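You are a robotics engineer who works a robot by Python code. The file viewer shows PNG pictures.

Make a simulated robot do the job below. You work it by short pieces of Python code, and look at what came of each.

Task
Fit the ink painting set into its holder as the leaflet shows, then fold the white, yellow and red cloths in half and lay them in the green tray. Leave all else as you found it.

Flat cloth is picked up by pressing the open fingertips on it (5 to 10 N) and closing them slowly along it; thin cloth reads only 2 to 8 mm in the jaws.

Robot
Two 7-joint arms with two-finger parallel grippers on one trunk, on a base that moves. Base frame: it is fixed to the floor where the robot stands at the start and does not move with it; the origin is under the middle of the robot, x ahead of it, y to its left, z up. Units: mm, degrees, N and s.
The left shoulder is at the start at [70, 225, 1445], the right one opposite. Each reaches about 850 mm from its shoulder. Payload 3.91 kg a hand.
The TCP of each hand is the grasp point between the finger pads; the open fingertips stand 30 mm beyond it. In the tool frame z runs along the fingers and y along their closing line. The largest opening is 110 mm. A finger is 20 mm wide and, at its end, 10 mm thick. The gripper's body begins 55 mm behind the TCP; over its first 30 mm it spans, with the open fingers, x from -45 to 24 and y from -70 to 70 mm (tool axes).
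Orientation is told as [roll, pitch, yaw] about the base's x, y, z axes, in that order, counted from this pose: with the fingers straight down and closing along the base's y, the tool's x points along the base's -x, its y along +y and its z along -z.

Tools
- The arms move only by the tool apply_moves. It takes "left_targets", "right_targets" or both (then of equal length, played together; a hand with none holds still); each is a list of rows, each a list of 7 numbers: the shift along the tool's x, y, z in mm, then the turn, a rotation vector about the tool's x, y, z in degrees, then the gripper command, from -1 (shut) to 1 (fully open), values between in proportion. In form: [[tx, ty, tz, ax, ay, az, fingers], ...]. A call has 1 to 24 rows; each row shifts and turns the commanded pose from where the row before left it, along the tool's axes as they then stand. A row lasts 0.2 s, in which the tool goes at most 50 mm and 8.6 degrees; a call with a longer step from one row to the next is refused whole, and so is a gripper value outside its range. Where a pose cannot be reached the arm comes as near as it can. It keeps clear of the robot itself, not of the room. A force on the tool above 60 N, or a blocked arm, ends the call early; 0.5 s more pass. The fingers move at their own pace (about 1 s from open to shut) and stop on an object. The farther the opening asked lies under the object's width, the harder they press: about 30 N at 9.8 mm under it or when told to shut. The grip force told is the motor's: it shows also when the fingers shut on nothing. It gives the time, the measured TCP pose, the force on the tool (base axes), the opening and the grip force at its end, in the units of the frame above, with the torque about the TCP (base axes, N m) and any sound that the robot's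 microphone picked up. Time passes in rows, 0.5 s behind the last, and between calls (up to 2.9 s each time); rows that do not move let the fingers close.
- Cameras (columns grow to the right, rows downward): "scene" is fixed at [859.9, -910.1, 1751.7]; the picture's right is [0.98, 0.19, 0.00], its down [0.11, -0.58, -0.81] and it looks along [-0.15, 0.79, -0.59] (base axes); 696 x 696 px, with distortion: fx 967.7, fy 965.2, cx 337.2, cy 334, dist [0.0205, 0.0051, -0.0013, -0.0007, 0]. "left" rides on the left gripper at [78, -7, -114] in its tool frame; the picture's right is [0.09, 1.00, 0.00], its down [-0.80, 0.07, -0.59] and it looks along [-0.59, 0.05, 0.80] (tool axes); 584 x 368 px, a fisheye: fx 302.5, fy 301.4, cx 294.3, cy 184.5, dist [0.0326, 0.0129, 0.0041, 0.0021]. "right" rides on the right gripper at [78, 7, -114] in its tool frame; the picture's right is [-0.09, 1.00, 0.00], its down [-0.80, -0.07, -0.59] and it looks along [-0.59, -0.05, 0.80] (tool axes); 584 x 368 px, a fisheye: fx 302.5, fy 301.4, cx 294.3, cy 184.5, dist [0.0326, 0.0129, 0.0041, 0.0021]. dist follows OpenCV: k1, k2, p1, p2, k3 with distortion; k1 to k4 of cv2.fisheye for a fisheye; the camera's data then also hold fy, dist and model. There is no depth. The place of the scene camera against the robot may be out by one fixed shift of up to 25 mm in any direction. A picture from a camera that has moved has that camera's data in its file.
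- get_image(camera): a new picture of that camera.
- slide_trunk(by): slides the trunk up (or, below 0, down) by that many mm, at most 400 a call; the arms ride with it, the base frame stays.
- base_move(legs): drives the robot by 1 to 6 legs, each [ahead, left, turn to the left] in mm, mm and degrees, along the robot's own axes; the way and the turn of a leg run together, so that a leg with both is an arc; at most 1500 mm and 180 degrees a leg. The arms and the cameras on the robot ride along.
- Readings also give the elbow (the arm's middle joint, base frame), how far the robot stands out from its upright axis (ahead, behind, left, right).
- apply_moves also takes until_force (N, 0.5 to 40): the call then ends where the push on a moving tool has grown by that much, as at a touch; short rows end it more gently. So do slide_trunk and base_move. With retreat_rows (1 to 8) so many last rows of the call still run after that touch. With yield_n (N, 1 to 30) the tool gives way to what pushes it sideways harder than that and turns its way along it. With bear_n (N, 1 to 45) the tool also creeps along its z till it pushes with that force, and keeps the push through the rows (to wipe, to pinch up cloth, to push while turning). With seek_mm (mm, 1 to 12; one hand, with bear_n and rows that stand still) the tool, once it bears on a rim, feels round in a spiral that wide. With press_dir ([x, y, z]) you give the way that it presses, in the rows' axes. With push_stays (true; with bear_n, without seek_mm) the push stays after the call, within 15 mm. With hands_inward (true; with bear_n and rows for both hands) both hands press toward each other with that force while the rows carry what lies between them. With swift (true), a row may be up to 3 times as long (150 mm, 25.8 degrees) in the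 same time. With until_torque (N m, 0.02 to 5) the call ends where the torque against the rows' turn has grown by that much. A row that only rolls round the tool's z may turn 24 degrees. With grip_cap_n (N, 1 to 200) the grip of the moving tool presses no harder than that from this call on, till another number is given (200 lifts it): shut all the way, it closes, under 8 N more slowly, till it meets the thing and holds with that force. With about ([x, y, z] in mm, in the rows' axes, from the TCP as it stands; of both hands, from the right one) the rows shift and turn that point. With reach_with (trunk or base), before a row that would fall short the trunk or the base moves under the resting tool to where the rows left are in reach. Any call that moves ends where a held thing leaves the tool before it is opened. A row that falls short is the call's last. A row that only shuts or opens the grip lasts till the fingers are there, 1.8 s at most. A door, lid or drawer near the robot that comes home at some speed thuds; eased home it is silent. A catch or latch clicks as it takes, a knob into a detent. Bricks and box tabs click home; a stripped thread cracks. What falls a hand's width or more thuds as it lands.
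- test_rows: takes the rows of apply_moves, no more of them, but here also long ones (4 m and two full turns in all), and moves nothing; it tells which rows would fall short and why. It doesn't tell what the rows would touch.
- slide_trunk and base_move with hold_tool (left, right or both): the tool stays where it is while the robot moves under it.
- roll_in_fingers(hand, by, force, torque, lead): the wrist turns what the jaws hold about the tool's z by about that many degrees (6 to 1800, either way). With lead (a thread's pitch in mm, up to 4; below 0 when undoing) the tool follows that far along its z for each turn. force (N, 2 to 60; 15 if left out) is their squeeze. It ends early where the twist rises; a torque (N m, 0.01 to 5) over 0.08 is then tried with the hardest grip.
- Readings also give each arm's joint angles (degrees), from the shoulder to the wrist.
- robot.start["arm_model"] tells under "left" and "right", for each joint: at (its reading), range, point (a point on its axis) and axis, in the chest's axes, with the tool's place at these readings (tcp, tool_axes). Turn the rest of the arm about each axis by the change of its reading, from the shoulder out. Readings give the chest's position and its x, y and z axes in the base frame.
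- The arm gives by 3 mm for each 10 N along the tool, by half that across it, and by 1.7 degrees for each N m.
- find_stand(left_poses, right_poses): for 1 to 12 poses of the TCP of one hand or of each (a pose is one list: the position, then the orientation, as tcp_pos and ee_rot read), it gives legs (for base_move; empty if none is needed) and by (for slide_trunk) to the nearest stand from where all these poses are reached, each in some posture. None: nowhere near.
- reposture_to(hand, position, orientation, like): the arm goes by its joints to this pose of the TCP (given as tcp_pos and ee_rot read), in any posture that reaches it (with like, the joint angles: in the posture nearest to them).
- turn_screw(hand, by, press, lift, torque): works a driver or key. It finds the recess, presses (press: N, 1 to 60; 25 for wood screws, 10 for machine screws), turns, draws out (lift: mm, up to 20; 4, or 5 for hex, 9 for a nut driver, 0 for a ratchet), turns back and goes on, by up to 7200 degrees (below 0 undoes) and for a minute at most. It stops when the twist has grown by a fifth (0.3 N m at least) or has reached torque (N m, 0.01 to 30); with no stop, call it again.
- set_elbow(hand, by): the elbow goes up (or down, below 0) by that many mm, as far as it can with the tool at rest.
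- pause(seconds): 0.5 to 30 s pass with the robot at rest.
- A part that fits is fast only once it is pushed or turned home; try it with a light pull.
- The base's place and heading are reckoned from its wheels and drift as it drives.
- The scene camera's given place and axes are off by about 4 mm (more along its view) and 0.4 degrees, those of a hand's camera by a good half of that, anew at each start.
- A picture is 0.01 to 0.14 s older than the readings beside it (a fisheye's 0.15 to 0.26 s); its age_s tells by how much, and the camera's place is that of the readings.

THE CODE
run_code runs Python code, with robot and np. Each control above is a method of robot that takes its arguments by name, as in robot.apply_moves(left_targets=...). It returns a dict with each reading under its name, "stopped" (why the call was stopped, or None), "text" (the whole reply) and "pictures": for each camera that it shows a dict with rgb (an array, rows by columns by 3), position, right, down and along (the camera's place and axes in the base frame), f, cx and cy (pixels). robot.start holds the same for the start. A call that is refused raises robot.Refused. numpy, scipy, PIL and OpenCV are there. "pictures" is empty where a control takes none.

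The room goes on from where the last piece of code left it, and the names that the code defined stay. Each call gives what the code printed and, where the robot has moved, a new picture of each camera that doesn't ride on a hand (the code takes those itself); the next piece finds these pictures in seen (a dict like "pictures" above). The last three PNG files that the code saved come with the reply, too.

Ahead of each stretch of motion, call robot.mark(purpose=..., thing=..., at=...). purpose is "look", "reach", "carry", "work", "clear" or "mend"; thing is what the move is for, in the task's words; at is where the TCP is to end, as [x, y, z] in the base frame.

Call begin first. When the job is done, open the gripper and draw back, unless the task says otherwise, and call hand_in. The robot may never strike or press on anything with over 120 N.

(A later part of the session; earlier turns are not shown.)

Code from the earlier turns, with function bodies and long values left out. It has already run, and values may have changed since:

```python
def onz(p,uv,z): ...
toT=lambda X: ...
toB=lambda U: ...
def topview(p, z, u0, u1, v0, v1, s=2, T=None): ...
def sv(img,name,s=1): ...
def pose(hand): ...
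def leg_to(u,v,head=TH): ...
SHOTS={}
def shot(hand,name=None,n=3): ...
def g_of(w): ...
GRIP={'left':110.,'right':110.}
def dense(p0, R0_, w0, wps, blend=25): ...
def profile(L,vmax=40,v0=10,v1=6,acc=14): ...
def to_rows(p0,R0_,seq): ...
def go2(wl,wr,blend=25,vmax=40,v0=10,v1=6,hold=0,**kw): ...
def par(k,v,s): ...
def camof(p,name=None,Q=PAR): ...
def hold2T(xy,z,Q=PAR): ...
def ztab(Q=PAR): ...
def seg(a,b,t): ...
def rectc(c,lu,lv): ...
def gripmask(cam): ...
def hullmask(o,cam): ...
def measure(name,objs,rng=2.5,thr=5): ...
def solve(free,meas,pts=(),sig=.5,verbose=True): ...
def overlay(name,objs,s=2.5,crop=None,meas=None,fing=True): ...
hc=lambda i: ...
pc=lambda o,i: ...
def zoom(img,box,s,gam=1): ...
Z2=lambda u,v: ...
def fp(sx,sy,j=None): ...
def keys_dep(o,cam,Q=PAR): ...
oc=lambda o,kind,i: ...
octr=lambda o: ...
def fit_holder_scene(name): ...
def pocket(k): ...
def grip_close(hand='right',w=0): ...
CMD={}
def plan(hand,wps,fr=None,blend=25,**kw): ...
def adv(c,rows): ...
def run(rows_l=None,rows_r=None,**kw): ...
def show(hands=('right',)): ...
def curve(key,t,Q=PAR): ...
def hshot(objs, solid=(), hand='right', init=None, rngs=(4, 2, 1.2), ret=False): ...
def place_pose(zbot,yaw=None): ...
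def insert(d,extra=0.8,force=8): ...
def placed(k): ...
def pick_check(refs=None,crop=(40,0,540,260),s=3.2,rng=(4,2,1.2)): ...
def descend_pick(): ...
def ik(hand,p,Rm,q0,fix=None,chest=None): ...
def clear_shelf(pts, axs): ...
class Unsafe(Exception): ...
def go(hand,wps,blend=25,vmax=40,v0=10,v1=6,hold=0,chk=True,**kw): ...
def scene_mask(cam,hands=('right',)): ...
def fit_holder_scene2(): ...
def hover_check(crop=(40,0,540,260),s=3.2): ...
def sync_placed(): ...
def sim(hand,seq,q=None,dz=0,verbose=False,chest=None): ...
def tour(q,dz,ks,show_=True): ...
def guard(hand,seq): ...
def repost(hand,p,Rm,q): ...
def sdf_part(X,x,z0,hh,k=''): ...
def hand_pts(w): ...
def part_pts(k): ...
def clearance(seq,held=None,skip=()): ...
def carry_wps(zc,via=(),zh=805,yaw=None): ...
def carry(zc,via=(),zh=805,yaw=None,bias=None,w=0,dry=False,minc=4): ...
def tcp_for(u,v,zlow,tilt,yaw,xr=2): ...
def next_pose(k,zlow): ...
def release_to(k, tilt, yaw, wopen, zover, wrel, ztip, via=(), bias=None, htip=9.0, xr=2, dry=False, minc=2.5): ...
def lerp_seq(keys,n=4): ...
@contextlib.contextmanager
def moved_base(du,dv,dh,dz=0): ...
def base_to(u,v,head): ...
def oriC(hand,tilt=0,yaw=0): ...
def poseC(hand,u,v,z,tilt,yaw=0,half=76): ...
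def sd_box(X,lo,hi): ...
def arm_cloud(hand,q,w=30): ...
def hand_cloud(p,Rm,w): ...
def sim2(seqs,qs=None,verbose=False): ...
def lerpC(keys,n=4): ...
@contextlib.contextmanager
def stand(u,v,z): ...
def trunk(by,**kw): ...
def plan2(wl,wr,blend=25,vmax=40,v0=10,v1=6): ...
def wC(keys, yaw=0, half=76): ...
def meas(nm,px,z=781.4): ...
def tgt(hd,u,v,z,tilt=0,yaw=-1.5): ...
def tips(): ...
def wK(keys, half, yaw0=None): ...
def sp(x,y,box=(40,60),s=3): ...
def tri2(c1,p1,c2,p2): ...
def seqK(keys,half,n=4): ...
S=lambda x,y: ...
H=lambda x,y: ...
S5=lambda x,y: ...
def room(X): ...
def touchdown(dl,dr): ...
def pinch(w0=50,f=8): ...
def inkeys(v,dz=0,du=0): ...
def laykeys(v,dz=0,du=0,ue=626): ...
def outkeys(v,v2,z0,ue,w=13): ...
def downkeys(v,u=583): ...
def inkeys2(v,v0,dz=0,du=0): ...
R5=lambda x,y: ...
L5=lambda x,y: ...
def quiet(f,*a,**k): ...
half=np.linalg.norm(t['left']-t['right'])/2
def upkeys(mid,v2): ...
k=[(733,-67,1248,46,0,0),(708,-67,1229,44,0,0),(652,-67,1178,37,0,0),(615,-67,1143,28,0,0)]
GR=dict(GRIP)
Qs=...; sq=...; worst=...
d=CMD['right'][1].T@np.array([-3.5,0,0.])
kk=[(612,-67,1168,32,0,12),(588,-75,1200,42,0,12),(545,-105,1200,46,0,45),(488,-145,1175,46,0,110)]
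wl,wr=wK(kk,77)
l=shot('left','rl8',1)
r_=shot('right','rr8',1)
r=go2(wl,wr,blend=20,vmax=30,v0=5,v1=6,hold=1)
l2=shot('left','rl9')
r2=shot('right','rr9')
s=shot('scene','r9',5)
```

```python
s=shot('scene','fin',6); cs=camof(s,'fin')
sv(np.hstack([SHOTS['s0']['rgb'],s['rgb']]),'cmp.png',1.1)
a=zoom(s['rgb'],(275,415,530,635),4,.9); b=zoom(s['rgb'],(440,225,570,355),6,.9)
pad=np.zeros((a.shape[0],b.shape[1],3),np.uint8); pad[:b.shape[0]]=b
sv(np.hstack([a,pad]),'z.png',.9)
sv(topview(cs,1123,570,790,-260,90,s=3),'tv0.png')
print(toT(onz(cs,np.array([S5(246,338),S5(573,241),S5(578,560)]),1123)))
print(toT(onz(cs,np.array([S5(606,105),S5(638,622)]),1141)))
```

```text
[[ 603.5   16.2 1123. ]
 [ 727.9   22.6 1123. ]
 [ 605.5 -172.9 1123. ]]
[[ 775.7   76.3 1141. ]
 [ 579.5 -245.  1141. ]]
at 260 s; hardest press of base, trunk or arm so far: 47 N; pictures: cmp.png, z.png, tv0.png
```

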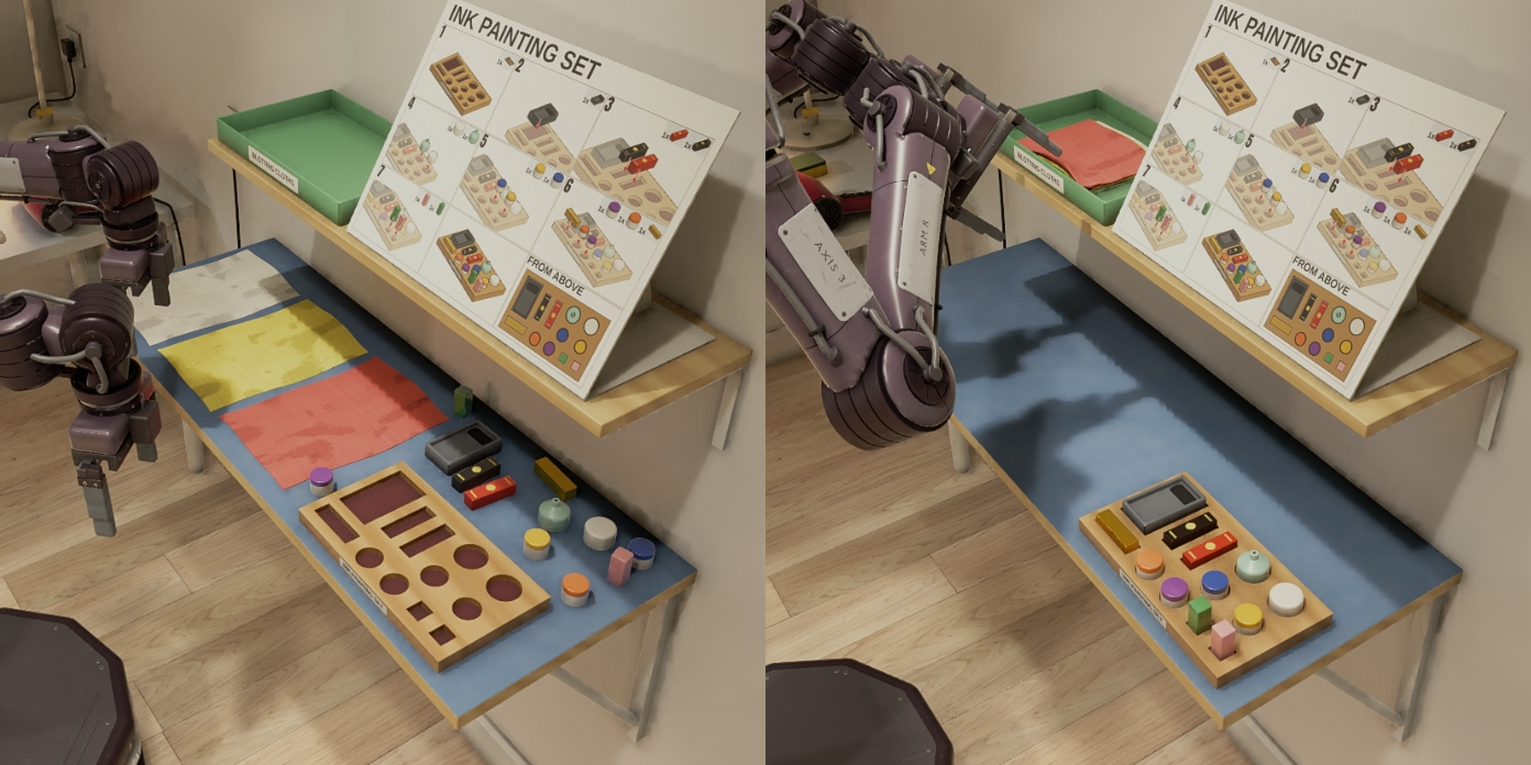

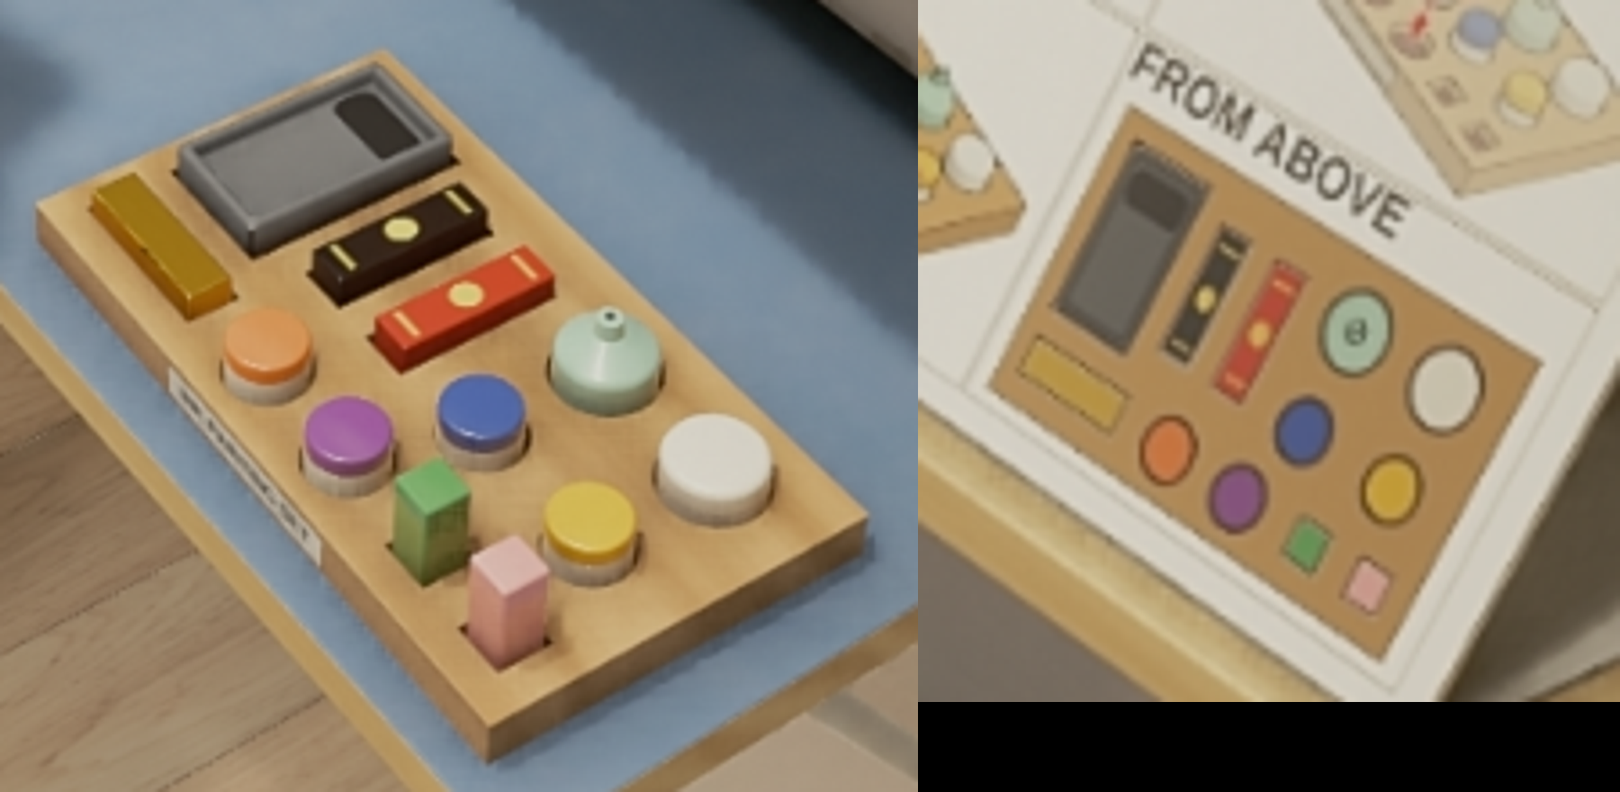

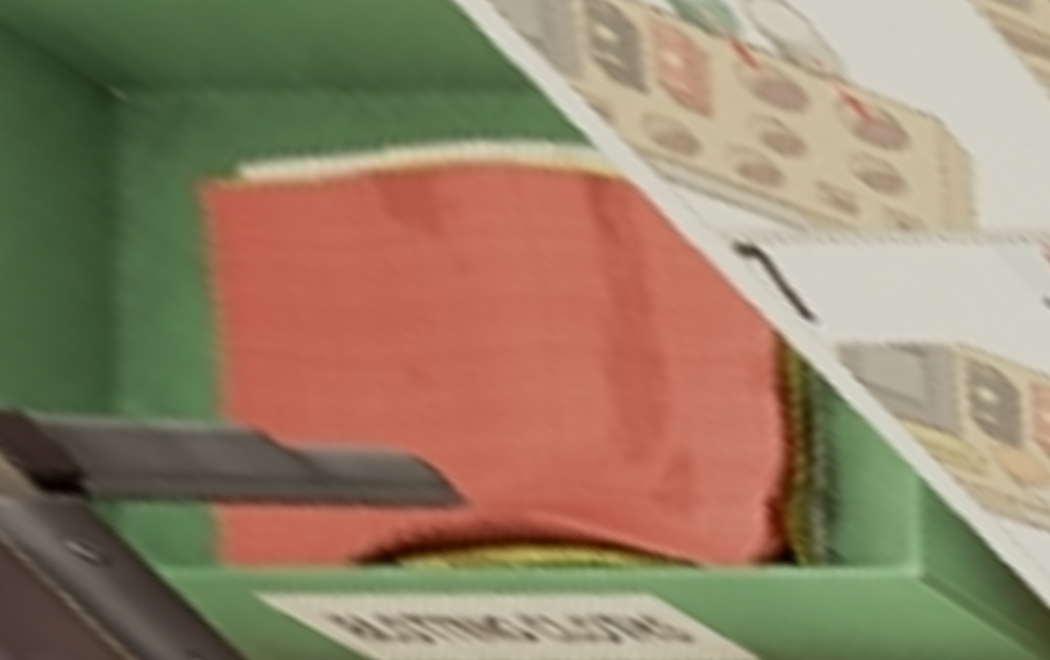

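Request:
hand_in()

```text
Handed in.
```

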